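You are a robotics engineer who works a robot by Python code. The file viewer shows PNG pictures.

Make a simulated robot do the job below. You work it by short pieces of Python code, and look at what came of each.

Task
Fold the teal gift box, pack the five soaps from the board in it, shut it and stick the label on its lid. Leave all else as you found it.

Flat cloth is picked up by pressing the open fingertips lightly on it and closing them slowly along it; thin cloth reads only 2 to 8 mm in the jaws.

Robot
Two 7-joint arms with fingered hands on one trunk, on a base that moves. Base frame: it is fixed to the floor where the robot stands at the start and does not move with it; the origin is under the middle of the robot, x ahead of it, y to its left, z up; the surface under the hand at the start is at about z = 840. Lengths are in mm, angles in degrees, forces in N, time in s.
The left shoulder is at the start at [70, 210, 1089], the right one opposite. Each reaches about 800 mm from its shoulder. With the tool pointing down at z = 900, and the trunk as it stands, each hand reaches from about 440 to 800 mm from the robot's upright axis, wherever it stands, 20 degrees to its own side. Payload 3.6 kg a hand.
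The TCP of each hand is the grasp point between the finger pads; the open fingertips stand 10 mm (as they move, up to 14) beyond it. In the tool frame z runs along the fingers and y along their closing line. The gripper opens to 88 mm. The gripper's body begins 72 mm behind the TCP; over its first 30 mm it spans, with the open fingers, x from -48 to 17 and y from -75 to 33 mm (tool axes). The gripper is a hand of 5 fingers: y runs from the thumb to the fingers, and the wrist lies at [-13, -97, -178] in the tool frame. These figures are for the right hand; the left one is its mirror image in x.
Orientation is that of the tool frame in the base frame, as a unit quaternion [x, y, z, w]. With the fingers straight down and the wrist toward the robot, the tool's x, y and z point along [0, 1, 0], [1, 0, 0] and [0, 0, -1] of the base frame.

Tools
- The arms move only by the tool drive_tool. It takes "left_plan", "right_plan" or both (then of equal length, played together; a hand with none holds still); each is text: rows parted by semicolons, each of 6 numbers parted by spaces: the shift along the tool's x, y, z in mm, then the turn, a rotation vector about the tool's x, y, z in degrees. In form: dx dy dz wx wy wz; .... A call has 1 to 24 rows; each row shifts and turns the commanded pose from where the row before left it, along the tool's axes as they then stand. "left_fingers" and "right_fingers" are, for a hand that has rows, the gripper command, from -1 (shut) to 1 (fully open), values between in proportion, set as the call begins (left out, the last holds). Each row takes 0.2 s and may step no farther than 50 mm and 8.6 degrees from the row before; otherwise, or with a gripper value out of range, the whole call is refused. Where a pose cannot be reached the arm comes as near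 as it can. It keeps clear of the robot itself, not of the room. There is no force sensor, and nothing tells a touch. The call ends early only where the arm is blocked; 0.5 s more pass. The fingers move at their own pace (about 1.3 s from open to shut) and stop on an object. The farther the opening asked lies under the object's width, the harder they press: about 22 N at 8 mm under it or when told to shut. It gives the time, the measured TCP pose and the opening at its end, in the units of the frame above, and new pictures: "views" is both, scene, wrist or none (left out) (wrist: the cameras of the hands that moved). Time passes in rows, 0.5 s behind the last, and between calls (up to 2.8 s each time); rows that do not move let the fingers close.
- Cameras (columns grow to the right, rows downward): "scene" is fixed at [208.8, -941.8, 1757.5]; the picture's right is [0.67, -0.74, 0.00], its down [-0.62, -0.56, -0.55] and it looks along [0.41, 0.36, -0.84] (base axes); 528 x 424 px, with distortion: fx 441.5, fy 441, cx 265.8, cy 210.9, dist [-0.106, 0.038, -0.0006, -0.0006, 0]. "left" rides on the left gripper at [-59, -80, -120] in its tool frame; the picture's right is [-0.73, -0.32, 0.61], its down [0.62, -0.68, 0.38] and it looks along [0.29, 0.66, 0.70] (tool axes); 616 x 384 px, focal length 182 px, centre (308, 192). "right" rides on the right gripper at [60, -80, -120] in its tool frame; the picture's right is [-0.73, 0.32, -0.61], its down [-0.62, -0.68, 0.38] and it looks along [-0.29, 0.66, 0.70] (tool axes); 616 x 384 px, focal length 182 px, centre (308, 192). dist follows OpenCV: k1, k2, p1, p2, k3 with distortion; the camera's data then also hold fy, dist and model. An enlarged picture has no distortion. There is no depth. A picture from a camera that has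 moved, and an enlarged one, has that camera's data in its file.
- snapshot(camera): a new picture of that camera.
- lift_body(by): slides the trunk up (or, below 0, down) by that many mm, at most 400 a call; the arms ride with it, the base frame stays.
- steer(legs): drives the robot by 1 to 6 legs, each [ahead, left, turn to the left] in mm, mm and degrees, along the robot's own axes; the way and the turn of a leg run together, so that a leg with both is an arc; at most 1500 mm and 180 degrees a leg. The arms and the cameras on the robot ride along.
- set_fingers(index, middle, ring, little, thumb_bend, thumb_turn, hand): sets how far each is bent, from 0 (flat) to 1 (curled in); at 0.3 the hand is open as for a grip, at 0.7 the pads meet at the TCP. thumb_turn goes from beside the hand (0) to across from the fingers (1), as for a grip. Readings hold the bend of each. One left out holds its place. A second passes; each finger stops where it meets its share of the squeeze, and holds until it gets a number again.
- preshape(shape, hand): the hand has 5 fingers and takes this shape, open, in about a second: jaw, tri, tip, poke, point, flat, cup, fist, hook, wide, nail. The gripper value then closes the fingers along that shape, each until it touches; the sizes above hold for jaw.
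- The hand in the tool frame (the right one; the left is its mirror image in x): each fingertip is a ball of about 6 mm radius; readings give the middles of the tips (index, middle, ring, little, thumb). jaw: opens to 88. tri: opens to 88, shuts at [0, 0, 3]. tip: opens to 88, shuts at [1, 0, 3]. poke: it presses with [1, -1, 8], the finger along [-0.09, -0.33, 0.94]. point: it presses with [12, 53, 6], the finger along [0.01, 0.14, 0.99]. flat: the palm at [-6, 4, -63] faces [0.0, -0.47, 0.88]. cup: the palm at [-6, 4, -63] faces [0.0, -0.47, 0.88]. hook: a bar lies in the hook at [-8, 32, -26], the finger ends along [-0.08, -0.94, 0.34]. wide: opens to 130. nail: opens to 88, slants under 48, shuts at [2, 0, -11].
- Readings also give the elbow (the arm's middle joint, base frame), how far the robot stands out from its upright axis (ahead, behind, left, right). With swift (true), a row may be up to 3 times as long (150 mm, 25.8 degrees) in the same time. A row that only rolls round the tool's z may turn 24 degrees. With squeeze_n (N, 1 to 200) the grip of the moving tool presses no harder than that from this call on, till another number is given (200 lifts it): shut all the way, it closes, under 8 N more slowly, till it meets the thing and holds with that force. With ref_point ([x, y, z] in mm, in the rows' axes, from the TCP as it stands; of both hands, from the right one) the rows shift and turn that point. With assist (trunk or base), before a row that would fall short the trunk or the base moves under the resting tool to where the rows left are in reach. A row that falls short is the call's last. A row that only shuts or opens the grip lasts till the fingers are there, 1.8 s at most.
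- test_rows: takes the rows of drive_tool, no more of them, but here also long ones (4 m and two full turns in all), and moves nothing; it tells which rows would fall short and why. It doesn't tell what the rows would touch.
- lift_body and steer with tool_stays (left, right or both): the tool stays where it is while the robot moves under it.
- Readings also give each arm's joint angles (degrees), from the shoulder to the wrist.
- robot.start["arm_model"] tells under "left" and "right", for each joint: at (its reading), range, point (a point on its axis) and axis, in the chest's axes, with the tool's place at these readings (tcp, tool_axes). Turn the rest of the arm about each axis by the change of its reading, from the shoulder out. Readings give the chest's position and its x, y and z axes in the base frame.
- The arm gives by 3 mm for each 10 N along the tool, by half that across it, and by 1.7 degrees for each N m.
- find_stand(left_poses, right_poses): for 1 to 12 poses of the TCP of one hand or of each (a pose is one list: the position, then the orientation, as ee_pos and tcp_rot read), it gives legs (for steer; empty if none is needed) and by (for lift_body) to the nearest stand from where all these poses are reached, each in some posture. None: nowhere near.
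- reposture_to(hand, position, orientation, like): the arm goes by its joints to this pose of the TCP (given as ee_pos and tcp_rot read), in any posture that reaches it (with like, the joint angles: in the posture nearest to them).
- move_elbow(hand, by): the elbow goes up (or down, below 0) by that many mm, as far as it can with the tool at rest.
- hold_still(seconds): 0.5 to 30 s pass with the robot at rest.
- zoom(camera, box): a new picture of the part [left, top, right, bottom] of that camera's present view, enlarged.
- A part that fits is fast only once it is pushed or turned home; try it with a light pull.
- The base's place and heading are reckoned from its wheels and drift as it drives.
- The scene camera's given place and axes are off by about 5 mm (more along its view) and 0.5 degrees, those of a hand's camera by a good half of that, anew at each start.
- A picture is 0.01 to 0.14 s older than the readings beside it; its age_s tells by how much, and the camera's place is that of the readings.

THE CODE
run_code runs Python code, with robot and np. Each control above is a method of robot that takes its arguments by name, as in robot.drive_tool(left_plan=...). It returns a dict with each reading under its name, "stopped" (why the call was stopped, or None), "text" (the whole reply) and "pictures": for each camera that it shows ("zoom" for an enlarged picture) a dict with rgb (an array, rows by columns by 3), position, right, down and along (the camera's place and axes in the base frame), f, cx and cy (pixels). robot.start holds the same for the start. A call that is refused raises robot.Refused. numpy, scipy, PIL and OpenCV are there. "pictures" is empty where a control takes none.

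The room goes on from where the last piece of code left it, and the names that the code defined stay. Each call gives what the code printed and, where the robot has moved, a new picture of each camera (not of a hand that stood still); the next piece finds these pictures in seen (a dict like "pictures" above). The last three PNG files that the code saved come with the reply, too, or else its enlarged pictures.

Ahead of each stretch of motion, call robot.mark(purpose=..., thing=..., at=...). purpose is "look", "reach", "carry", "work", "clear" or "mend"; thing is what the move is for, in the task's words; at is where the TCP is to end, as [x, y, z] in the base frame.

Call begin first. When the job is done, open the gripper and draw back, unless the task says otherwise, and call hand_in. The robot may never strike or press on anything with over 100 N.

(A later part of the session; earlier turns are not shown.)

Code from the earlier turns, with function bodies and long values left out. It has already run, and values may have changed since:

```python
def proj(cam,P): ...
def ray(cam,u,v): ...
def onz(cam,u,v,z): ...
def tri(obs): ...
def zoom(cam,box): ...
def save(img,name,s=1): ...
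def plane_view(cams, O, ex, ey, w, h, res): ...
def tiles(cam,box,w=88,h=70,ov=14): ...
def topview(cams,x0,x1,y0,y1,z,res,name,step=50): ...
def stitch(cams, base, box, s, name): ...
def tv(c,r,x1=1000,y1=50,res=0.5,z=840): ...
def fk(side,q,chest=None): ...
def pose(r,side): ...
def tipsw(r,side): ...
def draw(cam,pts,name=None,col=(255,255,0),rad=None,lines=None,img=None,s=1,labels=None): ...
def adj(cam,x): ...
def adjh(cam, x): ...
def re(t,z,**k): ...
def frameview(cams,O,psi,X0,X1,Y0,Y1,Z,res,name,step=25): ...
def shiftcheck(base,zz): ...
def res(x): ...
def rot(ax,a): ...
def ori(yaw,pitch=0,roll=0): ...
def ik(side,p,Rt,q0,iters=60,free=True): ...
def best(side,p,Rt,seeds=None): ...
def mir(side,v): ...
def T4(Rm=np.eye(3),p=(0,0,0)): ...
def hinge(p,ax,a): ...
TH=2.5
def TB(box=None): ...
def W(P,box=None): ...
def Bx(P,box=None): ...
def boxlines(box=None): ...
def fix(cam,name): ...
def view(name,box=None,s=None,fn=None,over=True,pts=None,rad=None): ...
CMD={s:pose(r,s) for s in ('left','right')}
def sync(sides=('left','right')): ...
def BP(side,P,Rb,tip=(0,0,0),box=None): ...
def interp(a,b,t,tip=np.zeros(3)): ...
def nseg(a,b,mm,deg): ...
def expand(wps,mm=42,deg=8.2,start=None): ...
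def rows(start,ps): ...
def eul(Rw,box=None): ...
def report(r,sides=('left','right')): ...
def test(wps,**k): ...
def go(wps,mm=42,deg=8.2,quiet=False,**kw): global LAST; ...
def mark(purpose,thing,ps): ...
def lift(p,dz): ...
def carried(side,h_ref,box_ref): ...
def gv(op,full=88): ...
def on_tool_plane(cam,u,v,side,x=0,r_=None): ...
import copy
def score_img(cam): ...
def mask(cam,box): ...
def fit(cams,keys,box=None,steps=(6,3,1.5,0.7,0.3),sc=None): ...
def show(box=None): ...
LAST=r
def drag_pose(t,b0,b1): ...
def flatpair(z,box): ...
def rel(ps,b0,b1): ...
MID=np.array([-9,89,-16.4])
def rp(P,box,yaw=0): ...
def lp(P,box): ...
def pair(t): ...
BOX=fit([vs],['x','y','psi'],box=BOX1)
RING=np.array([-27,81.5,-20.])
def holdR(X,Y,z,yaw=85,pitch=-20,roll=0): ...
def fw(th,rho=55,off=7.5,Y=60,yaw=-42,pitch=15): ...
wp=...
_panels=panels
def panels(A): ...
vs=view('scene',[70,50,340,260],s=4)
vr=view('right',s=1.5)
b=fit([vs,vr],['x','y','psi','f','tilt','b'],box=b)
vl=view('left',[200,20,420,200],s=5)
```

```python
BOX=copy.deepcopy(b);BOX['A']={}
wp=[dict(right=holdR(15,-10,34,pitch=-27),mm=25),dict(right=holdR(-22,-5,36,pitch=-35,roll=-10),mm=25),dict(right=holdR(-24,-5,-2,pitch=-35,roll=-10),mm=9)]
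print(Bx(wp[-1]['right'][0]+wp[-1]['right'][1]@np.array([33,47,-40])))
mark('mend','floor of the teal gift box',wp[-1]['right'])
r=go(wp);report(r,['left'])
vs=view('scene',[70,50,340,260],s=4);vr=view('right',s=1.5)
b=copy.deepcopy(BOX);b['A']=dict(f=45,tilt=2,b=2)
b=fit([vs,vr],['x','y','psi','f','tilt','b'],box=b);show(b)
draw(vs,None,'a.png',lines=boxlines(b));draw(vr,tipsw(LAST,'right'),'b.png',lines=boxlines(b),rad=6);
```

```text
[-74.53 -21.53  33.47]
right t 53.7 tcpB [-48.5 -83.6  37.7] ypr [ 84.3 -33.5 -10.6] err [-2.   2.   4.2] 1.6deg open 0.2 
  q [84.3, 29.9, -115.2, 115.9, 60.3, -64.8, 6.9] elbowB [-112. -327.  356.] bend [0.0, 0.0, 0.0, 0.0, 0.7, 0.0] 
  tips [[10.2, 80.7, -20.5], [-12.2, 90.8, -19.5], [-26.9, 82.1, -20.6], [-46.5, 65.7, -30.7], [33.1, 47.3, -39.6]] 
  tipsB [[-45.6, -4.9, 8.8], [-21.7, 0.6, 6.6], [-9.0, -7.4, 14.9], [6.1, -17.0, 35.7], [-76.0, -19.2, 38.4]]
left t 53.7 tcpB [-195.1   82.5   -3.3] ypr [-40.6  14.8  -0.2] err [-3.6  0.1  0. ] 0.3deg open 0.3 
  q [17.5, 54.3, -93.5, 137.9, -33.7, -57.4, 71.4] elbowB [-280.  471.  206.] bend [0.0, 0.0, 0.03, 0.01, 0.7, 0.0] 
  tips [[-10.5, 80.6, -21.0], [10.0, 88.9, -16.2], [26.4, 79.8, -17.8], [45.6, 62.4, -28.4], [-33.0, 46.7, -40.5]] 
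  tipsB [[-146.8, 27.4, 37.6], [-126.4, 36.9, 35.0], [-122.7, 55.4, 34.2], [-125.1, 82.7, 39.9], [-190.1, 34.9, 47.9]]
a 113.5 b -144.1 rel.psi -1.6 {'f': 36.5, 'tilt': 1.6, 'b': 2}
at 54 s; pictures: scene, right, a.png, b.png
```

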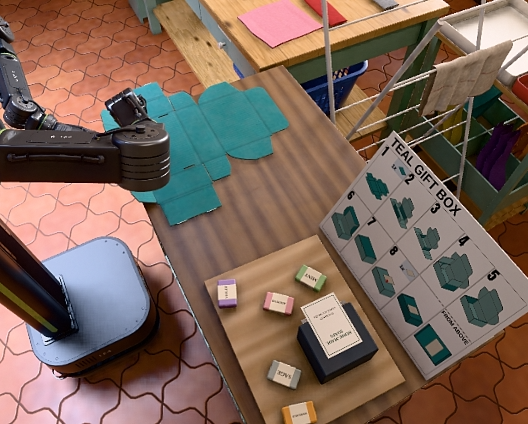

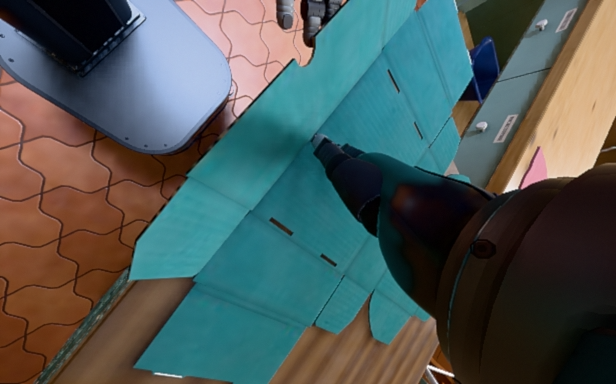

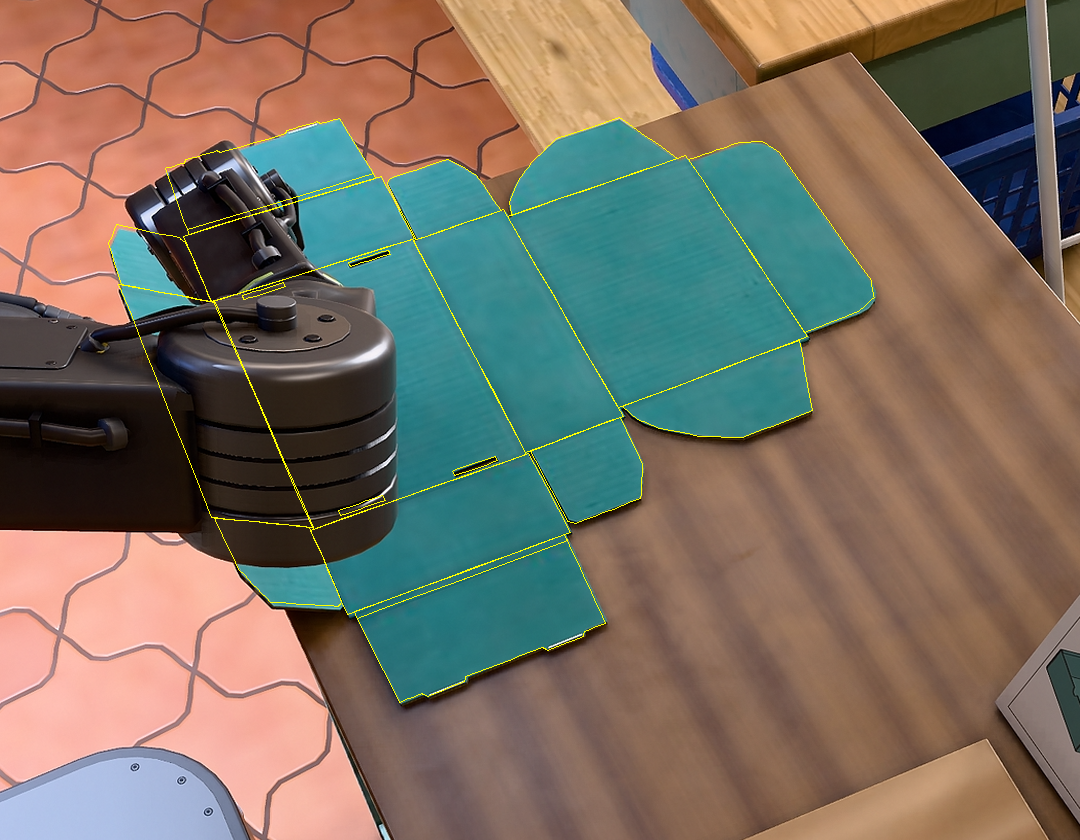

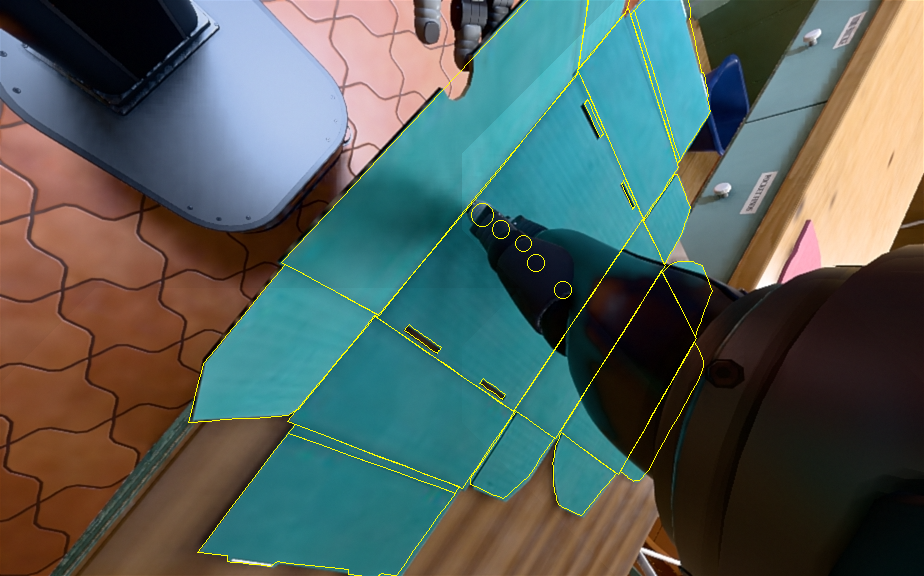

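```python
BOX=copy.deepcopy(b);BOX['A']=dict(f=37)
r=robot.set_fingers(thumb_bend=0.85,thumb_turn=1.0,hand='right');LAST=r;report(r)
def pivot(ps,tip,Rnew):
    return (ps[0]+ps[1]@tip-Rnew@tip,Rnew)
hR=pivot(CMD['right'],MID,TB()[:3,:3]@ori(88,-35,14))
wp=[dict(right=hR,left=fw(42,54,Y=55),tip=[0,0,0],n=4)]+[dict(left=fw(t,54,Y=50,yaw=-45),mm=16) for t in (54,66,78,90)]
test(wp+[dict(left=fw(116,52,Y=50,yaw=-45))])
```

```text
left t 55.2 tcpB [-203.2   55.8   -3.2] ypr [-34.7  14.8  -0.2] err [-3.5 -0.2  0.1] 0.3deg open 0.3 
  q [17.4, 54.3, -93.5, 137.9, -33.9, -57.4, 71.4] elbowB [-328.  434.  206.] bend [0.0, 0.0, 0.0, 0.0, 0.7, 0.0] 
  tips [[-10.5, 80.6, -21.0], [10.0, 88.9, -16.2], [27.4, 84.0, -21.5], [45.6, 65.1, -36.0], [-33.0, 46.7, -40.5]] 
  tipsB [[-149.4, 6.0, 37.7], [-130.2, 17.6, 35.1], [-125.3, 35.3, 39.0], [-132.9, 62.8, 48.1], [-193.3, 9.0, 48.0]]
right t 55.2 tcpB [-39.8 -94.7  37.5] ypr [ 90.2 -33.7 -10.6] err [-1.6  1.5  4. ] 1.5deg open 57.3 
  q [84.3, 29.9, -115.2, 115.8, 60.4, -64.9, 6.9] elbowB [ -79. -343.  356.] bend [0.0, 0.0, 0.0, 0.0, 0.83, 0.28] 
  tips [[10.2, 80.7, -20.5], [-10.6, 92.2, -19.3], [-26.9, 82.1, -20.6], [-45.6, 63.4, -29.4], [49.7, 20.5, -27.8]] 
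  tipsB [[-44.9, -16.2, 8.4], [-23.2, -7.3, 5.0], [-8.4, -14.9, 14.6], [6.8, -25.5, 35.4], [-90.9, -62.4, 39.9]]
left 9 rows: every row is in reach
left fingertips at the last pose, as now bent (base frame): [[557.0, -136.0, 893.0], [578.0, -137.0, 891.0], [593.0, -124.0, 895.0], [601.0, -96.0, 904.0], [520.0, -110.0, 903.0]]
right 9 rows: every row is in reach
right fingertips at the last pose, as now bent (base frame): [[581.0, -191.0, 852.0], [601.0, -190.0, 841.0], [614.0, -205.0, 842.0], [631.0, -223.0, 855.0], [537.0, -221.0, 901.0]]
at 55 s; pictures: scene, right
```

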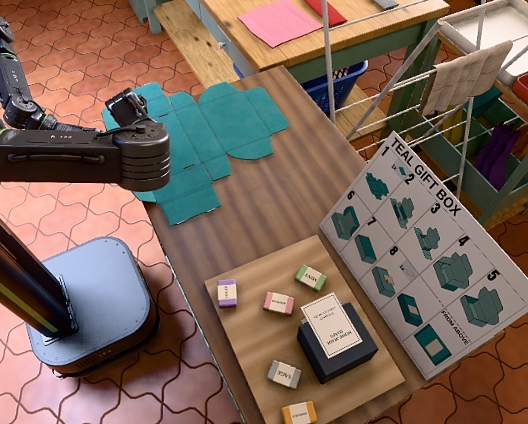

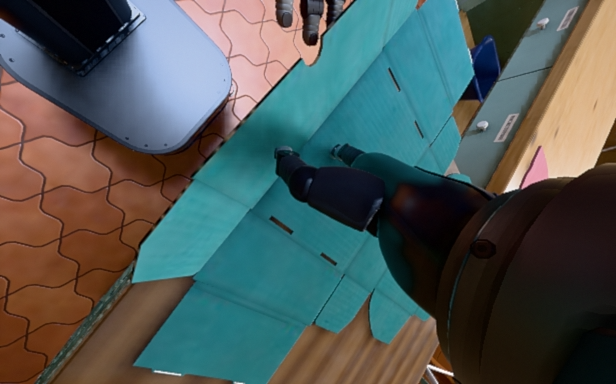

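```python
s_=robot.snapshot(camera='right');print(s_.keys());print(s_['text'])
vs=view('scene',[70,50,340,260],s=4);vr=view('right',s=1.5)
b=fit([vs,vr],['x','y','psi','f','tilt','b']);show(b)
draw(vr,tipsw(LAST,'right'),'b.png',lines=boxlines(b),rad=6)
vl=view('left',[200,20,420,200],s=5);draw(vl,tipsw(LAST,'left'),'c.png',lines=boxlines(b),rad=6);
```

```text
dict_keys(['stopped', 'text', 'taken', 'pictures'])
taken
a 113.1 b -144.8 rel.psi -1.6 {'f': 41.5, 'b': 0.4}
at 55 s; pictures: b.png, c.png
```

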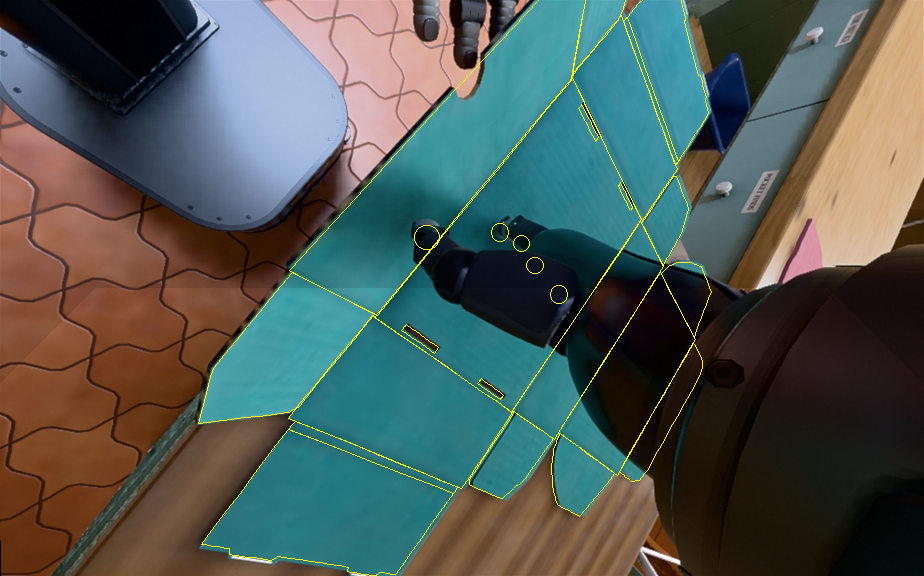

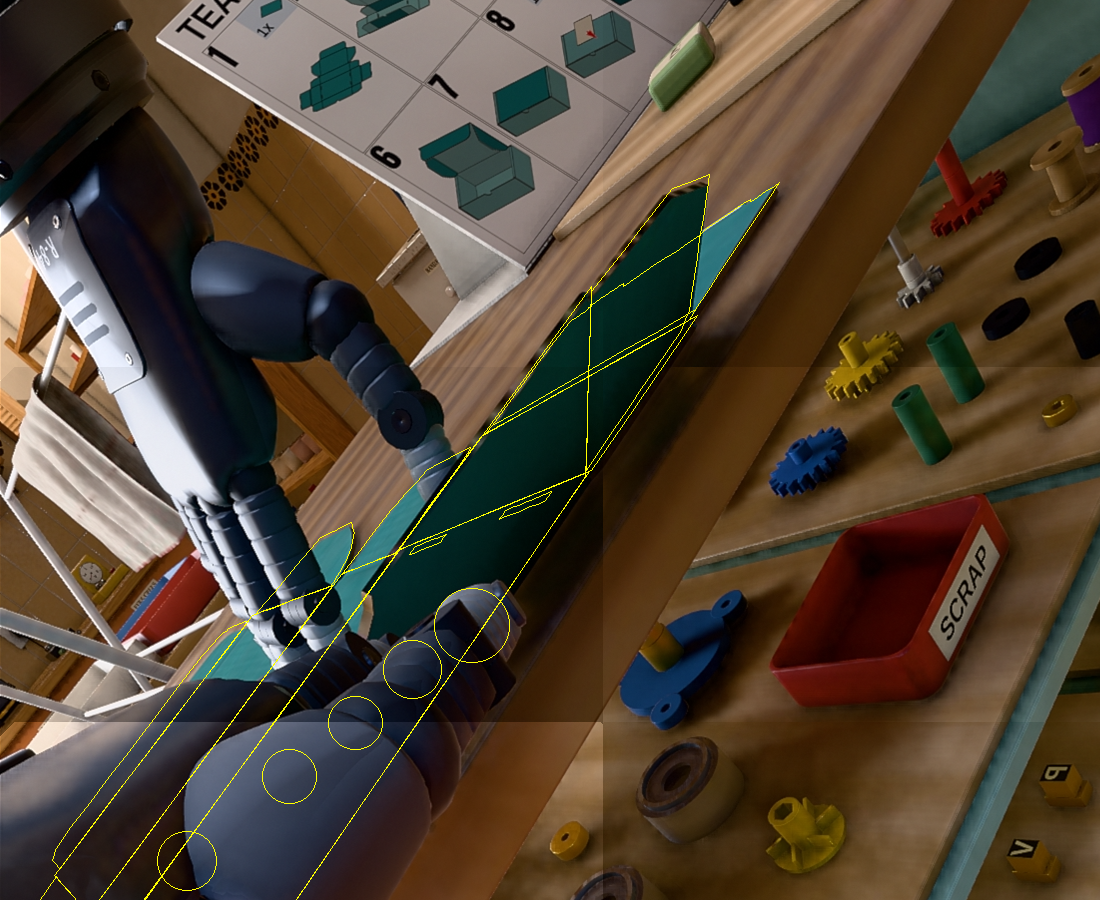

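```python
BOX=copy.deepcopy(b)
hR=pivot(CMD['right'],MID,TB()[:3,:3]@ori(88,-35,12))
mark('work','front wall of the teal gift box',fw(90))
wp=[dict(right=hR,left=fw(45,56,Y=45,yaw=-40),n=4)]+[dict(left=fw(t,54,Y=45,yaw=-45),mm=16) for t in (55,65,75)]
r=go(wp)
def look(keys,init=None,cams=('scene','right'),sbox=[70,50,340,260]):
    global BOX,VS
    VS=[view(c,sbox,s=4) if c=='scene' else view(c,s=1.5) for c in cams]
    b=copy.deepcopy(BOX);b['A'].update(init or {})
    BOX=fit(VS,keys,box=b);show()
    tp=np.vstack([tipsw(LAST,'left'),tipsw(LAST,'right')])
    for v,n in zip(VS,'abc'): draw(v,tp,n+'.png',lines=boxlines(),rad=6)
look(['x','y','psi','f','tilt','b'],dict(f=72))
```

```text
left t 57.3 tcpB [-167.7   77.3   11.5] ypr [-45.3  15.2  -0.3] err [-1.9 -0.7  0.4] 0.5deg open 0.3 
  q [28.7, 62.6, -93.1, 138.1, -20.2, -41.0, 64.3] elbowB [-306.  461.  252.] bend [0.0, 0.0, 0.01, 0.03, 0.7, 0.0] 
  tips [[-10.5, 80.6, -21.0], [10.0, 88.9, -16.2], [27.7, 80.4, -17.3], [45.7, 61.9, -28.9], [-33.0, 46.7, -40.5]] 
  tipsB [[-124.2, 18.6, 52.9], [-103.1, 26.4, 50.3], [-96.5, 44.9, 49.1], [-98.4, 72.4, 55.3], [-166.7, 29.7, 63.0]]
right t 57.3 tcpB [-26.3 -91.6  41.2] ypr [ 88.1 -33.9  11.4] err [1.3 3.6 4.5] 1.3deg open 56.3 
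  q [81.6, 26.9, -108.9, 96.0, 92.0, -68.6, -18.0] elbowB [ -78. -327.  350.] bend [0.0, 0.0, 0.0, 0.0, 0.86, 0.31] 
  tips [[10.2, 80.7, -20.5], [-4.1, 94.3, -24.1], [-27.5, 82.6, -21.3], [-45.6, 63.4, -29.4], [44.3, 19.3, -23.1]] 
  tipsB [[-39.2, -12.7, 15.8], [-25.6, 0.2, 8.4], [-2.2, -11.9, 8.0], [18.5, -24.0, 21.5], [-67.1, -61.3, 58.2]]
a 117.6 b -140.0 rel.psi -4.5 {'f': 63.5, 'b': 1.5, 'tilt': 1.0}
at 57 s; pictures: scene, right, left, a.png, b.png
```

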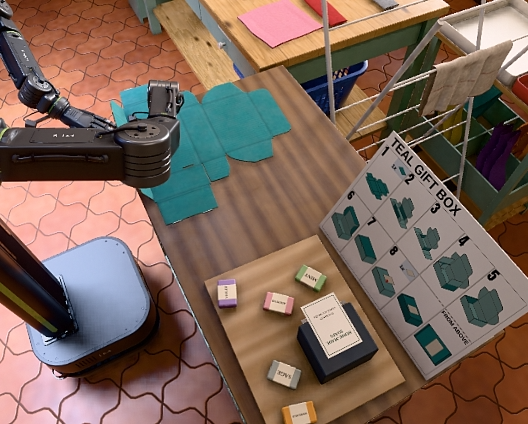

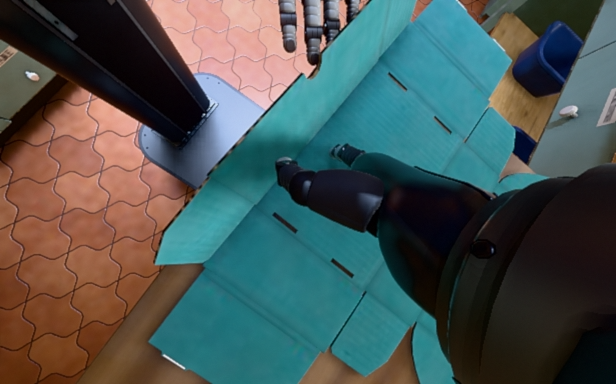

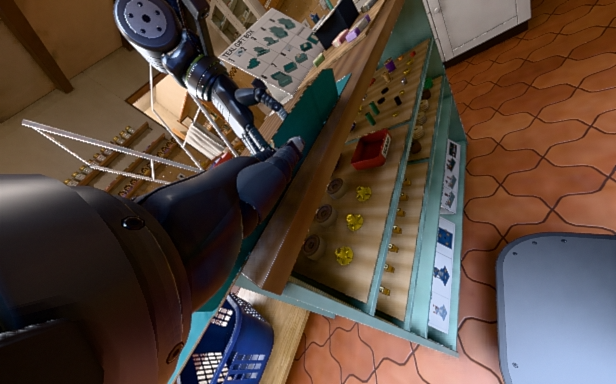

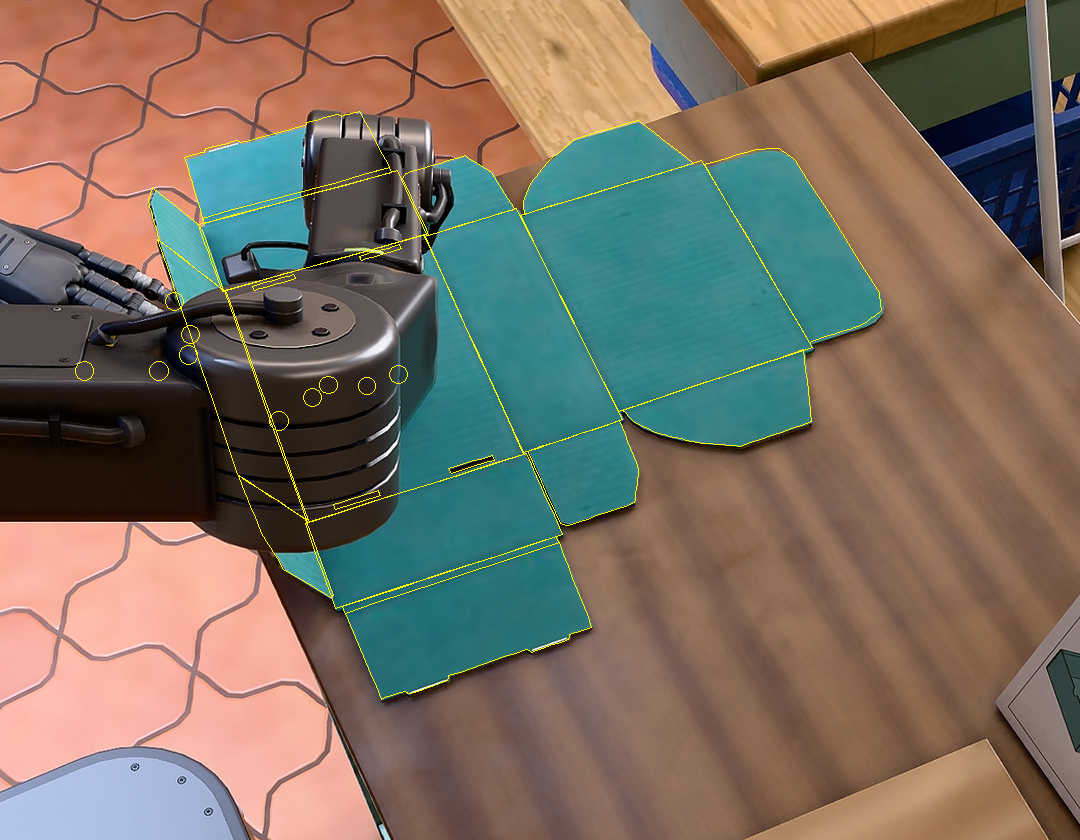

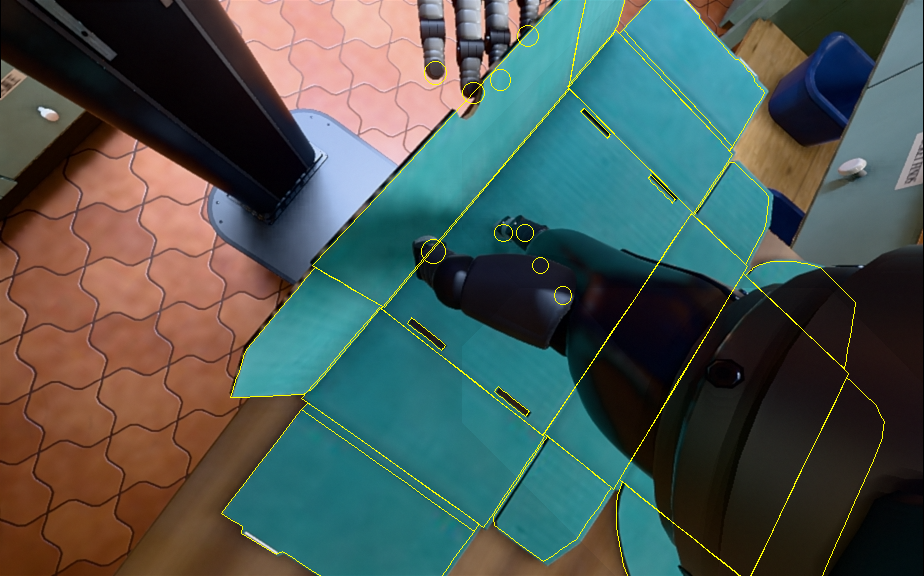

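```python
r=robot.set_fingers(thumb_turn=1.0,hand='right');LAST=r;report(r,['right']);print(r['text'][:200])
```

```text
right t 58.7 tcpB [-25.8 -98.2  41.2] ypr [ 91.  -33.9  11.4] err [1.  3.4 4.5] 1.2deg open 56.7 
  q [81.6, 26.9, -108.9, 96.0, 92.0, -68.7, -18.2] elbowB [ -66. -336.  350.] bend [0.0, 0.0, 0.0, 0.0, 0.85, 0.3] 
  tips [[10.2, 80.7, -20.5], [-5.0, 93.7, -22.5], [-26.1, 82.8, -20.9], [-45.6, 63.4, -29.4], [44.0, 18.0, -22.1]] 
  tipsB [[-42.8, -20.1, 15.8], [-29.2, -7.9, 7.3], [-7.4, -17.4, 7.8], [15.4, -28.4, 21.5], [-67.8, -71.7, 58.0]]
t: 58.7
left_ee_pos: [498.9, -55.5, 853.2]
left_tcp_rot: [0.972, 0.194, 0.025, 0.13]
left_opening: 0.3
left_shape: flat
left_bend: [0.0, 0.0, 0.0, 0.0, 0.7, 0.0]
left_fingertips: [[-10.5, 80.6, -21.0]
at 59 s; pictures: scene
```

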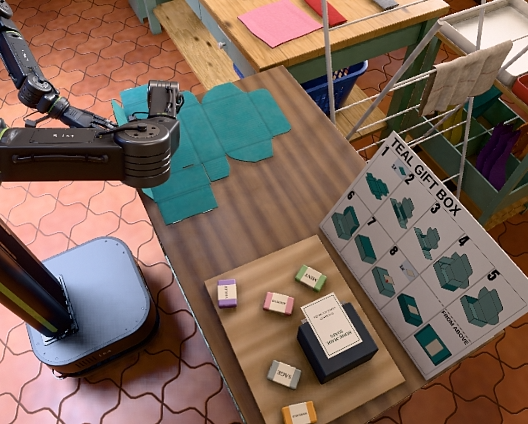

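```python
r=robot.set_fingers(thumb_bend=0.3,thumb_turn=0.97,hand='right');LAST=r;report(r,['right'])
```

```text
right t 60.2 tcpB [-26.  -98.3  41.1] ypr [ 91.  -34.1  11.3] err [0.8 3.4 4.4] 1.1deg open 121.5 
  q [81.5, 26.9, -108.9, 95.9, 92.0, -68.7, -18.2] elbowB [ -66. -336.  350.] bend [0.0, 0.0, 0.0, 0.0, 0.3, 0.6] 
  tips [[10.2, 80.7, -20.5], [-5.0, 93.7, -22.5], [-25.4, 82.9, -20.7], [-45.8, 63.2, -30.4], [46.5, -50.1, -9.9]] 
  tipsB [[-43.0, -20.2, 15.4], [-29.4, -8.1, 6.9], [-8.4, -17.7, 7.3], [15.6, -28.1, 22.0], [-63.8, -134.9, 85.8]]
at 60 s; pictures: scene, right
```

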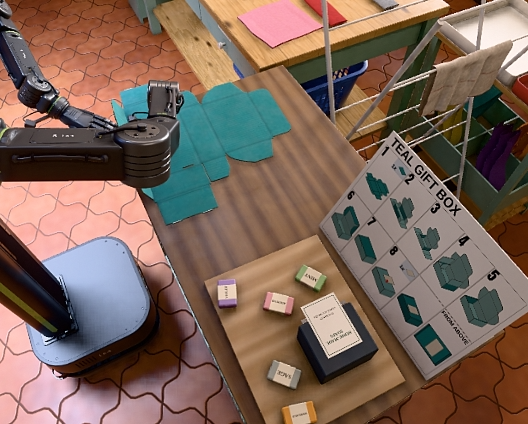

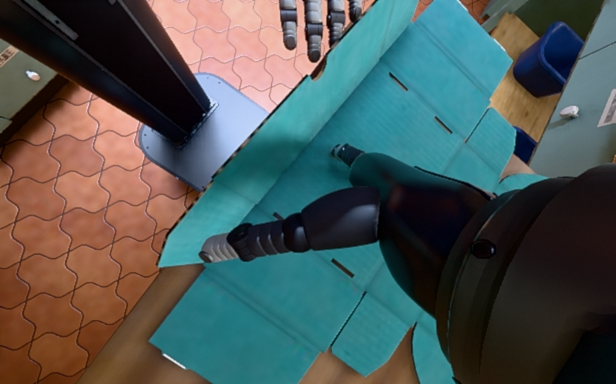

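```python
wp=[dict(left=fw(t,r_,Y=y,yaw=-42),mm=18) for t,r_,y in ((70,54,20),(78,53,-5),(90,52,-10),(102,52,-10),(110,52,-10),(117,52,-10))]
test(wp)
mark('work','front wall of the teal gift box',wp[-1]['left'])
r=go(wp);report(r,['right'])
look(['x','y','psi','f','tilt','b'],dict(f=108))
```

```text
left 7 rows: every row is in reach
left fingertips at the last pose, as now bent (base frame): [[541.0, -187.0, 893.0], [562.0, -188.0, 891.0], [575.0, -174.0, 894.0], [585.0, -147.0, 899.0], [504.0, -161.0, 903.0]]
left t 62.3 tcpB [-132.4   20.1   11.8] ypr [-42.5  15.4  -0.1] err [-3.1  0.9  1.2] 0.7deg open 0.3 
  q [35.3, 50.9, -92.5, 132.4, -10.3, -46.2, 60.4] elbowB [-286.  402.  224.] bend [0.0, 0.0, 0.0, 0.0, 0.7, 0.0] 
  tips [[-10.5, 80.6, -21.0], [10.0, 88.9, -16.2], [25.8, 84.1, -22.9], [46.5, 64.2, -30.5], [-33.0, 46.7, -40.5]] 
  tipsB [[-86.3, -36.3, 53.5], [-65.6, -27.4, 51.1], [-59.6, -11.4, 56.2], [-61.3, 18.2, 58.2], [-129.4, -27.3, 63.4]]
right t 62.3 tcpB [-26.  -98.5  41.2] ypr [ 91.  -34.   11.4] err [0.8 3.1 4.5] 1.2deg open 118.9 
  q [81.6, 26.9, -108.8, 96.1, 92.0, -68.7, -18.1] elbowB [ -66. -336.  350.] bend [0.0, 0.0, 0.0, 0.0, 0.31, 0.97] 
  tips [[10.2, 80.7, -20.5], [-5.0, 93.7, -22.5], [-26.2, 82.0, -20.7], [-46.0, 64.3, -29.9], [3.8, -50.8, 1.6]] 
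  tipsB [[-43.0, -20.4, 15.6], [-29.4, -8.3, 7.1], [-7.5, -18.6, 7.9], [15.6, -27.7, 21.2], [-23.6, -141.5, 68.5]]
a 118.3 b -140.5 rel.psi -4.4 {'f': 105.6, 'b': 1.5, 'tilt': 1.0}
at 62 s; pictures: scene, left, a.png, b.png
```

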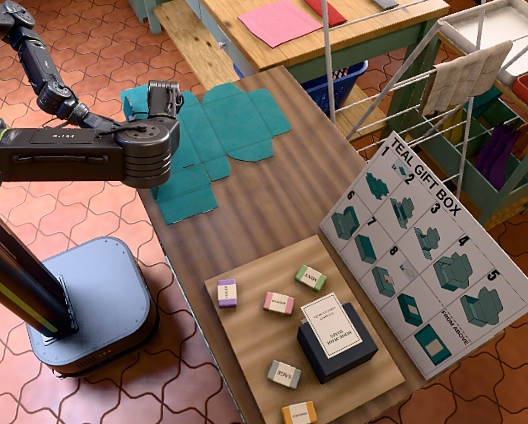

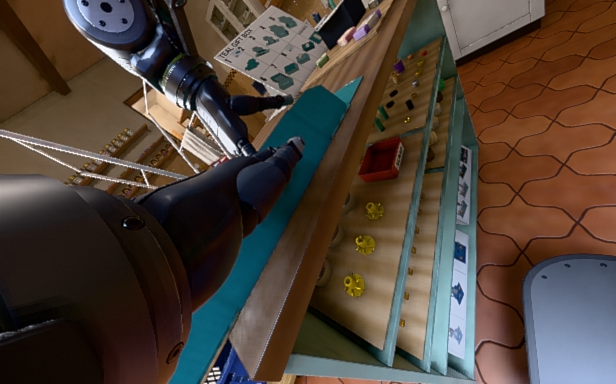

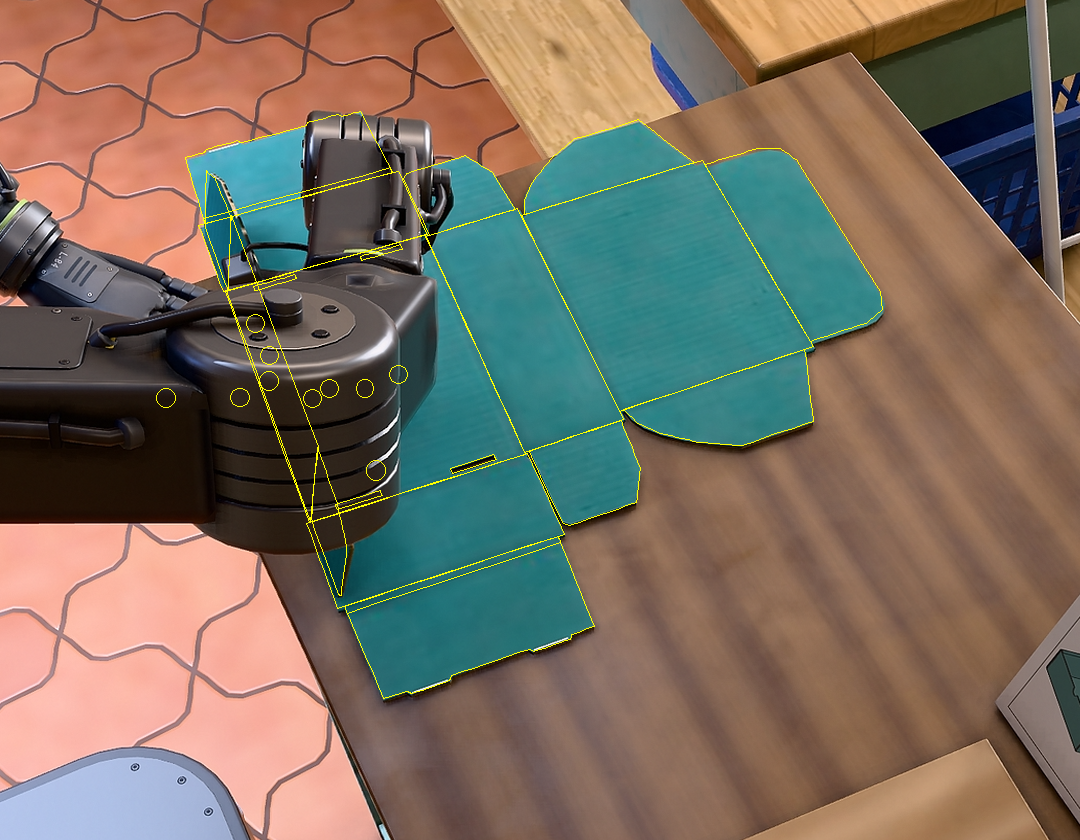

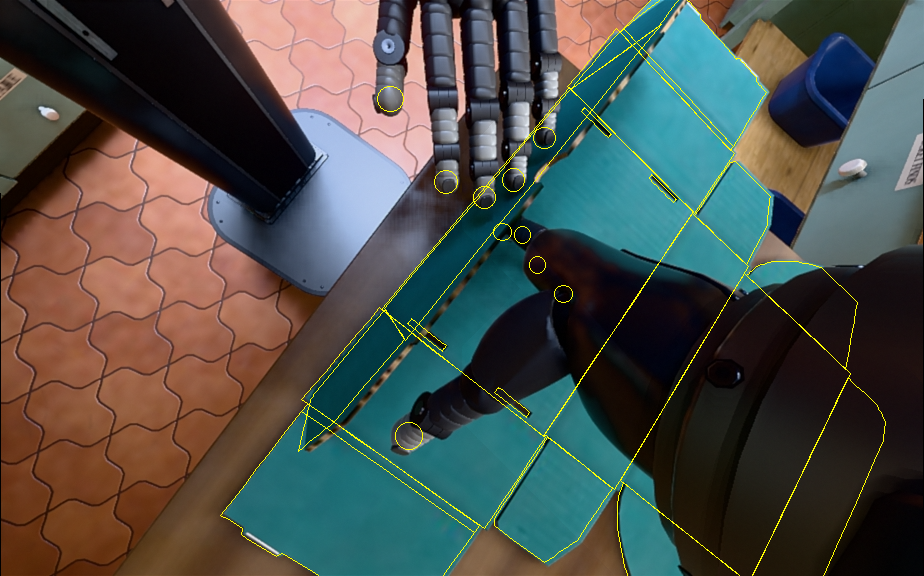

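```python
def ang(name,cam,box=None):
    pass
# precise angle now, from the top corner of the wall in the right camera
vr=VS[1]
def panel_angle(cam,u,v,panel,pt,key,rng):
    best_=None
    for a in np.arange(*rng,0.5):
        A=dict(BOX['A']);A[key]=a;T=panels(A)[panel][0]
        e=np.linalg.norm(proj(cam,W(T[:3,:3]@np.array([*pt,TH])+T[:3,3]))[0]-[u,v])
        if best_ is None or e<best_[1]:best_=(a,e)
    return best_
BOX['A']['tilt']=0;BOX['A']['b']=0
print(panel_angle(vr,415,349,'f',(-143.5,-110),'f',(60,140)))
wp=[dict(left=fw(t,50,Y=y,yaw=-42),mm=18) for t,y in ((95,-5),(72,5),(62,10))]
mark('clear','front wall of the teal gift box',wp[-1]['left'])
r=go(wp)
look(['f'],dict(f=80))
```

```text
(np.float64(112.0), np.float64(2.2359096343989644))
left t 64.0 tcpB [-178.9   41.4    3.9] ypr [-42.4  15.2  -0.1] err [-2.6  2.3  2.4] 0.4deg open 0.3 
  q [27.1, 56.5, -93.0, 136.3, -20.7, -45.5, 63.2] elbowB [-326.  419.  224.] bend [0.0, 0.0, 0.0, 0.0, 0.7, 0.0] 
  tips [[-10.5, 80.6, -21.0], [10.0, 88.9, -16.2], [27.8, 81.2, -19.6], [46.5, 64.2, -30.5], [-33.0, 46.7, -40.5]] 
  tipsB [[-132.5, -14.9, 45.3], [-111.9, -6.0, 42.8], [-106.0, 12.7, 44.0], [-107.7, 39.5, 50.1], [-175.6, -6.1, 55.3]]
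a 118.3 b -140.5 rel.psi -4.4 {'f': 60.3, 'b': 0, 'tilt': 0}
at 64 s; pictures: scene, left, a.png, b.png
```

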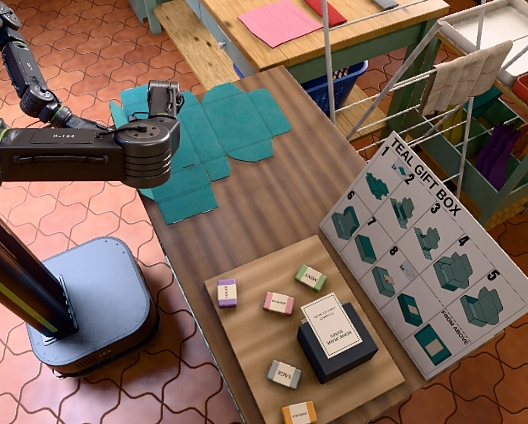

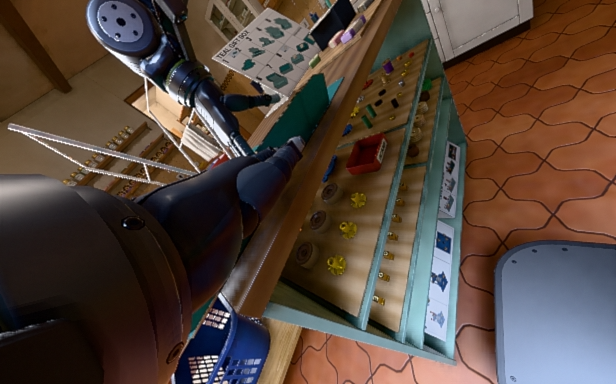

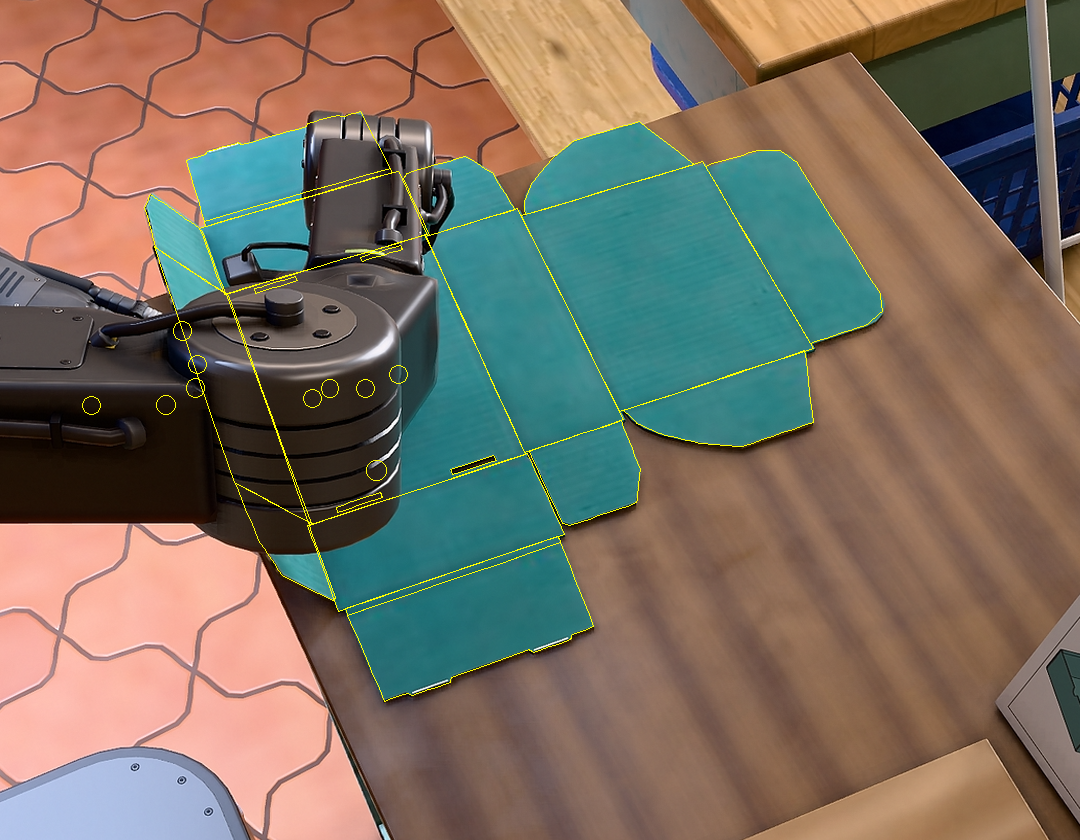

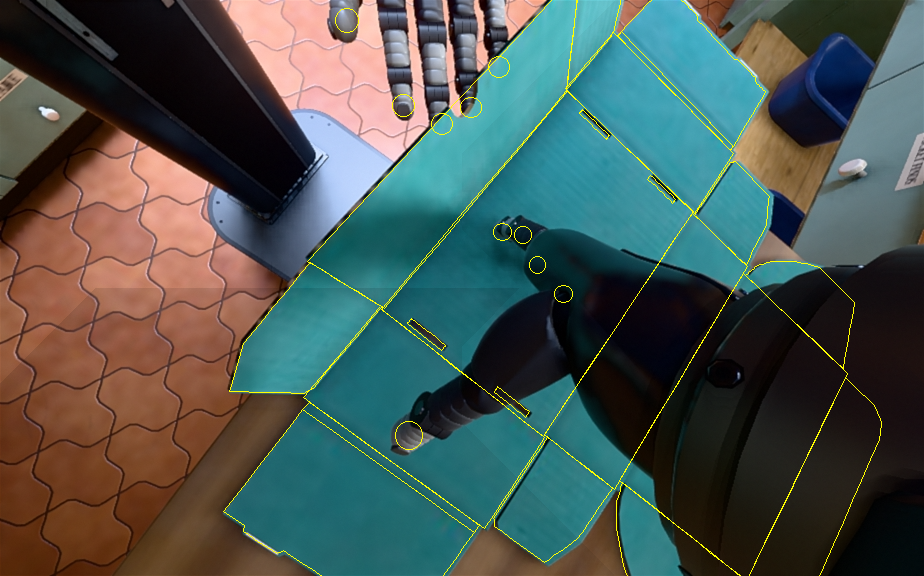

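```python
p=BP('left',(-150,25,34),ori(-42,15),tip=mir('left',RING))
r=go([dict(left=p,mm=16)])
look(['f'],dict(f=55))
```

```text
left t 65.4 tcpB [-223.8   53.8   -3.5] ypr [-42.2  15.2  -0. ] err [-1.1 -0.3  2.9] 0.3deg open 0.3 
  q [19.9, 60.9, -95.6, 138.6, -33.2, -45.2, 67.9] elbowB [-357.  433.  233.] bend [0.0, 0.0, 0.0, 0.0, 0.7, 0.0] 
  tips [[-10.5, 80.6, -21.0], [10.0, 88.9, -16.2], [27.6, 82.3, -19.4], [46.5, 64.2, -30.5], [-33.0, 46.7, -40.5]] 
  tipsB [[-177.3, -2.5, 38.0], [-156.7, 6.5, 35.5], [-150.2, 24.4, 36.8], [-152.6, 52.1, 42.8], [-220.5, 6.3, 47.9]]
a 118.3 b -140.5 rel.psi -4.4 {'f': 54.0, 'b': 0, 'tilt': 0}
at 65 s; pictures: scene, left, a.png, b.png
```

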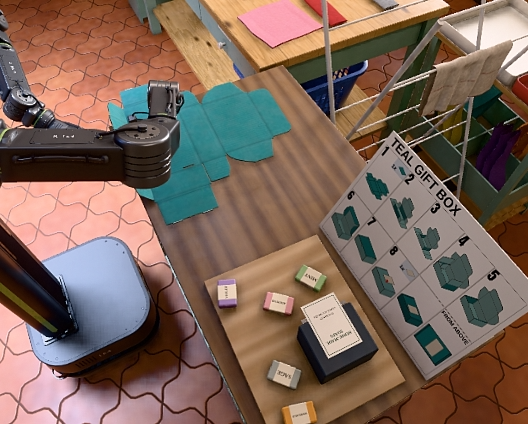

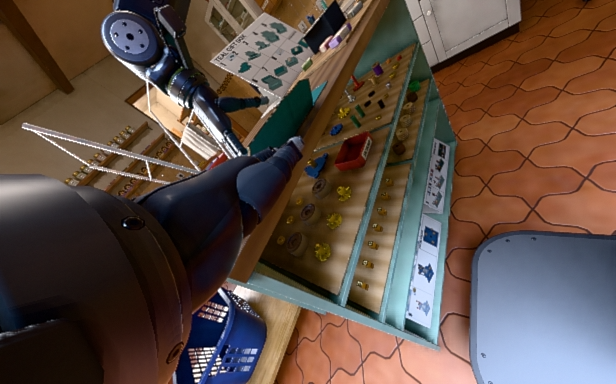

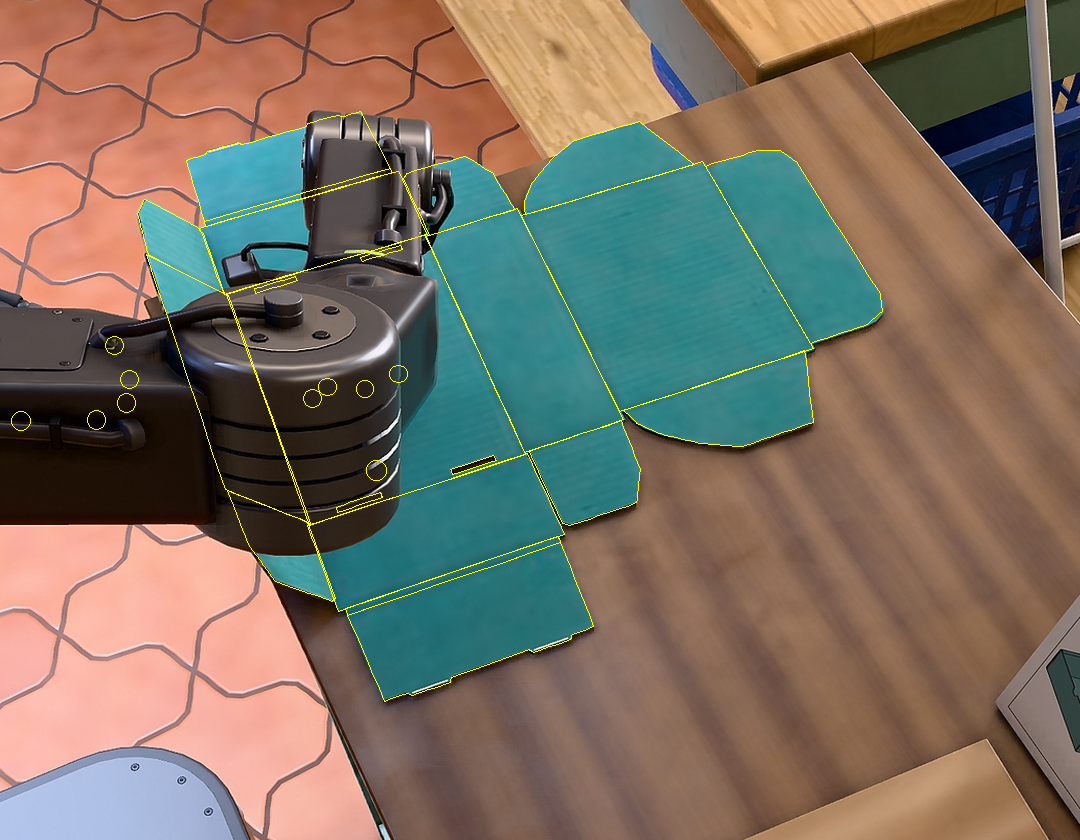

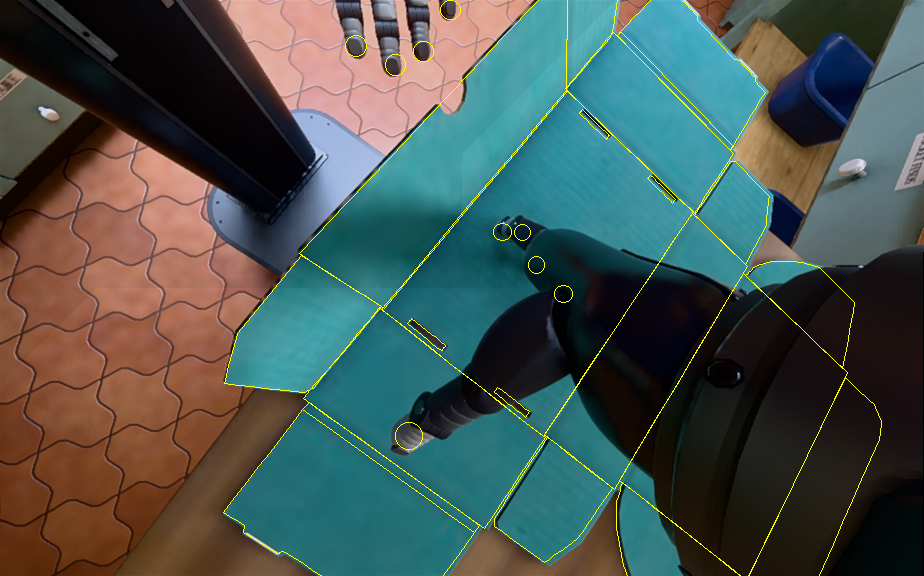

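```python
wp=[dict(right=lift(CMD['right'],24),left=fw(50,52,14,Y=0,yaw=-40),mm=25),dict(right=holdR(38,-15,22,pitch=-35,roll=6,yaw=88),left=fw(54,52,10,Y=-22,yaw=-38)),dict(right=holdR(38,-15,-2,pitch=-35,roll=6,yaw=88),mm=9)]
wp2=[dict(left=fw(t,51,o_,Y=-24,yaw=-38,pitch=p_),mm=18) for t,o_,p_ in ((70,6,15),(88,5,12),(105,3,8),(120,2,3),(135,1,-3),(148,0,-8),(158,0,-10))]
test(wp+wp2)
mark('reach','floor of the teal gift box',wp[-1]['right'])
r=go(wp,quiet=True)
mark('work','front wall of the teal gift box',wp2[-1]['left'])
r=go(wp2);report(r,['right'])
look(['x','y','psi','f'],dict(f=150))
```

```text
left 15 rows: every row is in reach
left fingertips at the last pose, as now bent (base frame): [[564.0, -216.0, 863.0], [584.0, -213.0, 857.0], [598.0, -199.0, 862.0], [607.0, -177.0, 876.0], [529.0, -200.0, 888.0]]
right 15 rows: every row is in reach
right fingertips at the last pose, as now bent (base frame): [[641.0, -213.0, 850.0], [658.0, -209.0, 843.0], [673.0, -229.0, 845.0], [689.0, -247.0, 861.0], [598.0, -326.0, 907.0]]
left t 70.5 tcpB [-111.5    5.    21.6] ypr [-38.5  -7.5   0.4] err [-2.7 -1.3  6.8] 2.6deg open 0.3 
  q [46.9, 36.1, -87.6, 127.1, 26.1, -72.2, 49.2] elbowB [-211.  347.  216.] bend [0.0, 0.0, 0.0, 0.0, 0.7, 0.0] 
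  tips [[-10.5, 80.6, -21.0], [8.3, 91.4, -18.8], [28.3, 85.8, -24.8], [46.5, 64.2, -30.5], [-33.0, 46.7, -40.5]] 
  tipsB [[-53.4, -54.7, 31.9], [-33.5, -46.5, 28.4], [-24.8, -27.9, 35.2], [-29.7, -0.8, 43.8], [-91.8, -53.1, 55.5]]
right t 70.5 tcpB [ 28.7 -95.1  41.1] ypr [ 87.6 -34.    5.4] err [-1.4  2.   4.8] 1.3deg open 119.0 
  q [84.7, 23.1, -111.8, 86.0, 93.2, -64.9, -21.0] elbowB [ -57. -317.  360.] bend [0.0, 0.0, 0.0, 0.0, 0.31, 0.97] 
  tips [[10.2, 80.7, -20.5], [-4.2, 93.3, -21.1], [-26.6, 81.7, -20.3], [-46.0, 64.3, -29.9], [3.8, -50.8, 1.6]] 
  tipsB [[19.2, -16.3, 14.1], [33.4, -6.1, 6.2], [55.8, -17.1, 9.9], [76.4, -27.1, 25.7], [25.7, -138.1, 68.4]]
a 128.4 b -139.5 rel.psi -1.7 {'f': 150, 'b': 0, 'tilt': 0}
at 70 s; pictures: scene, right, left, a.png, b.png
```

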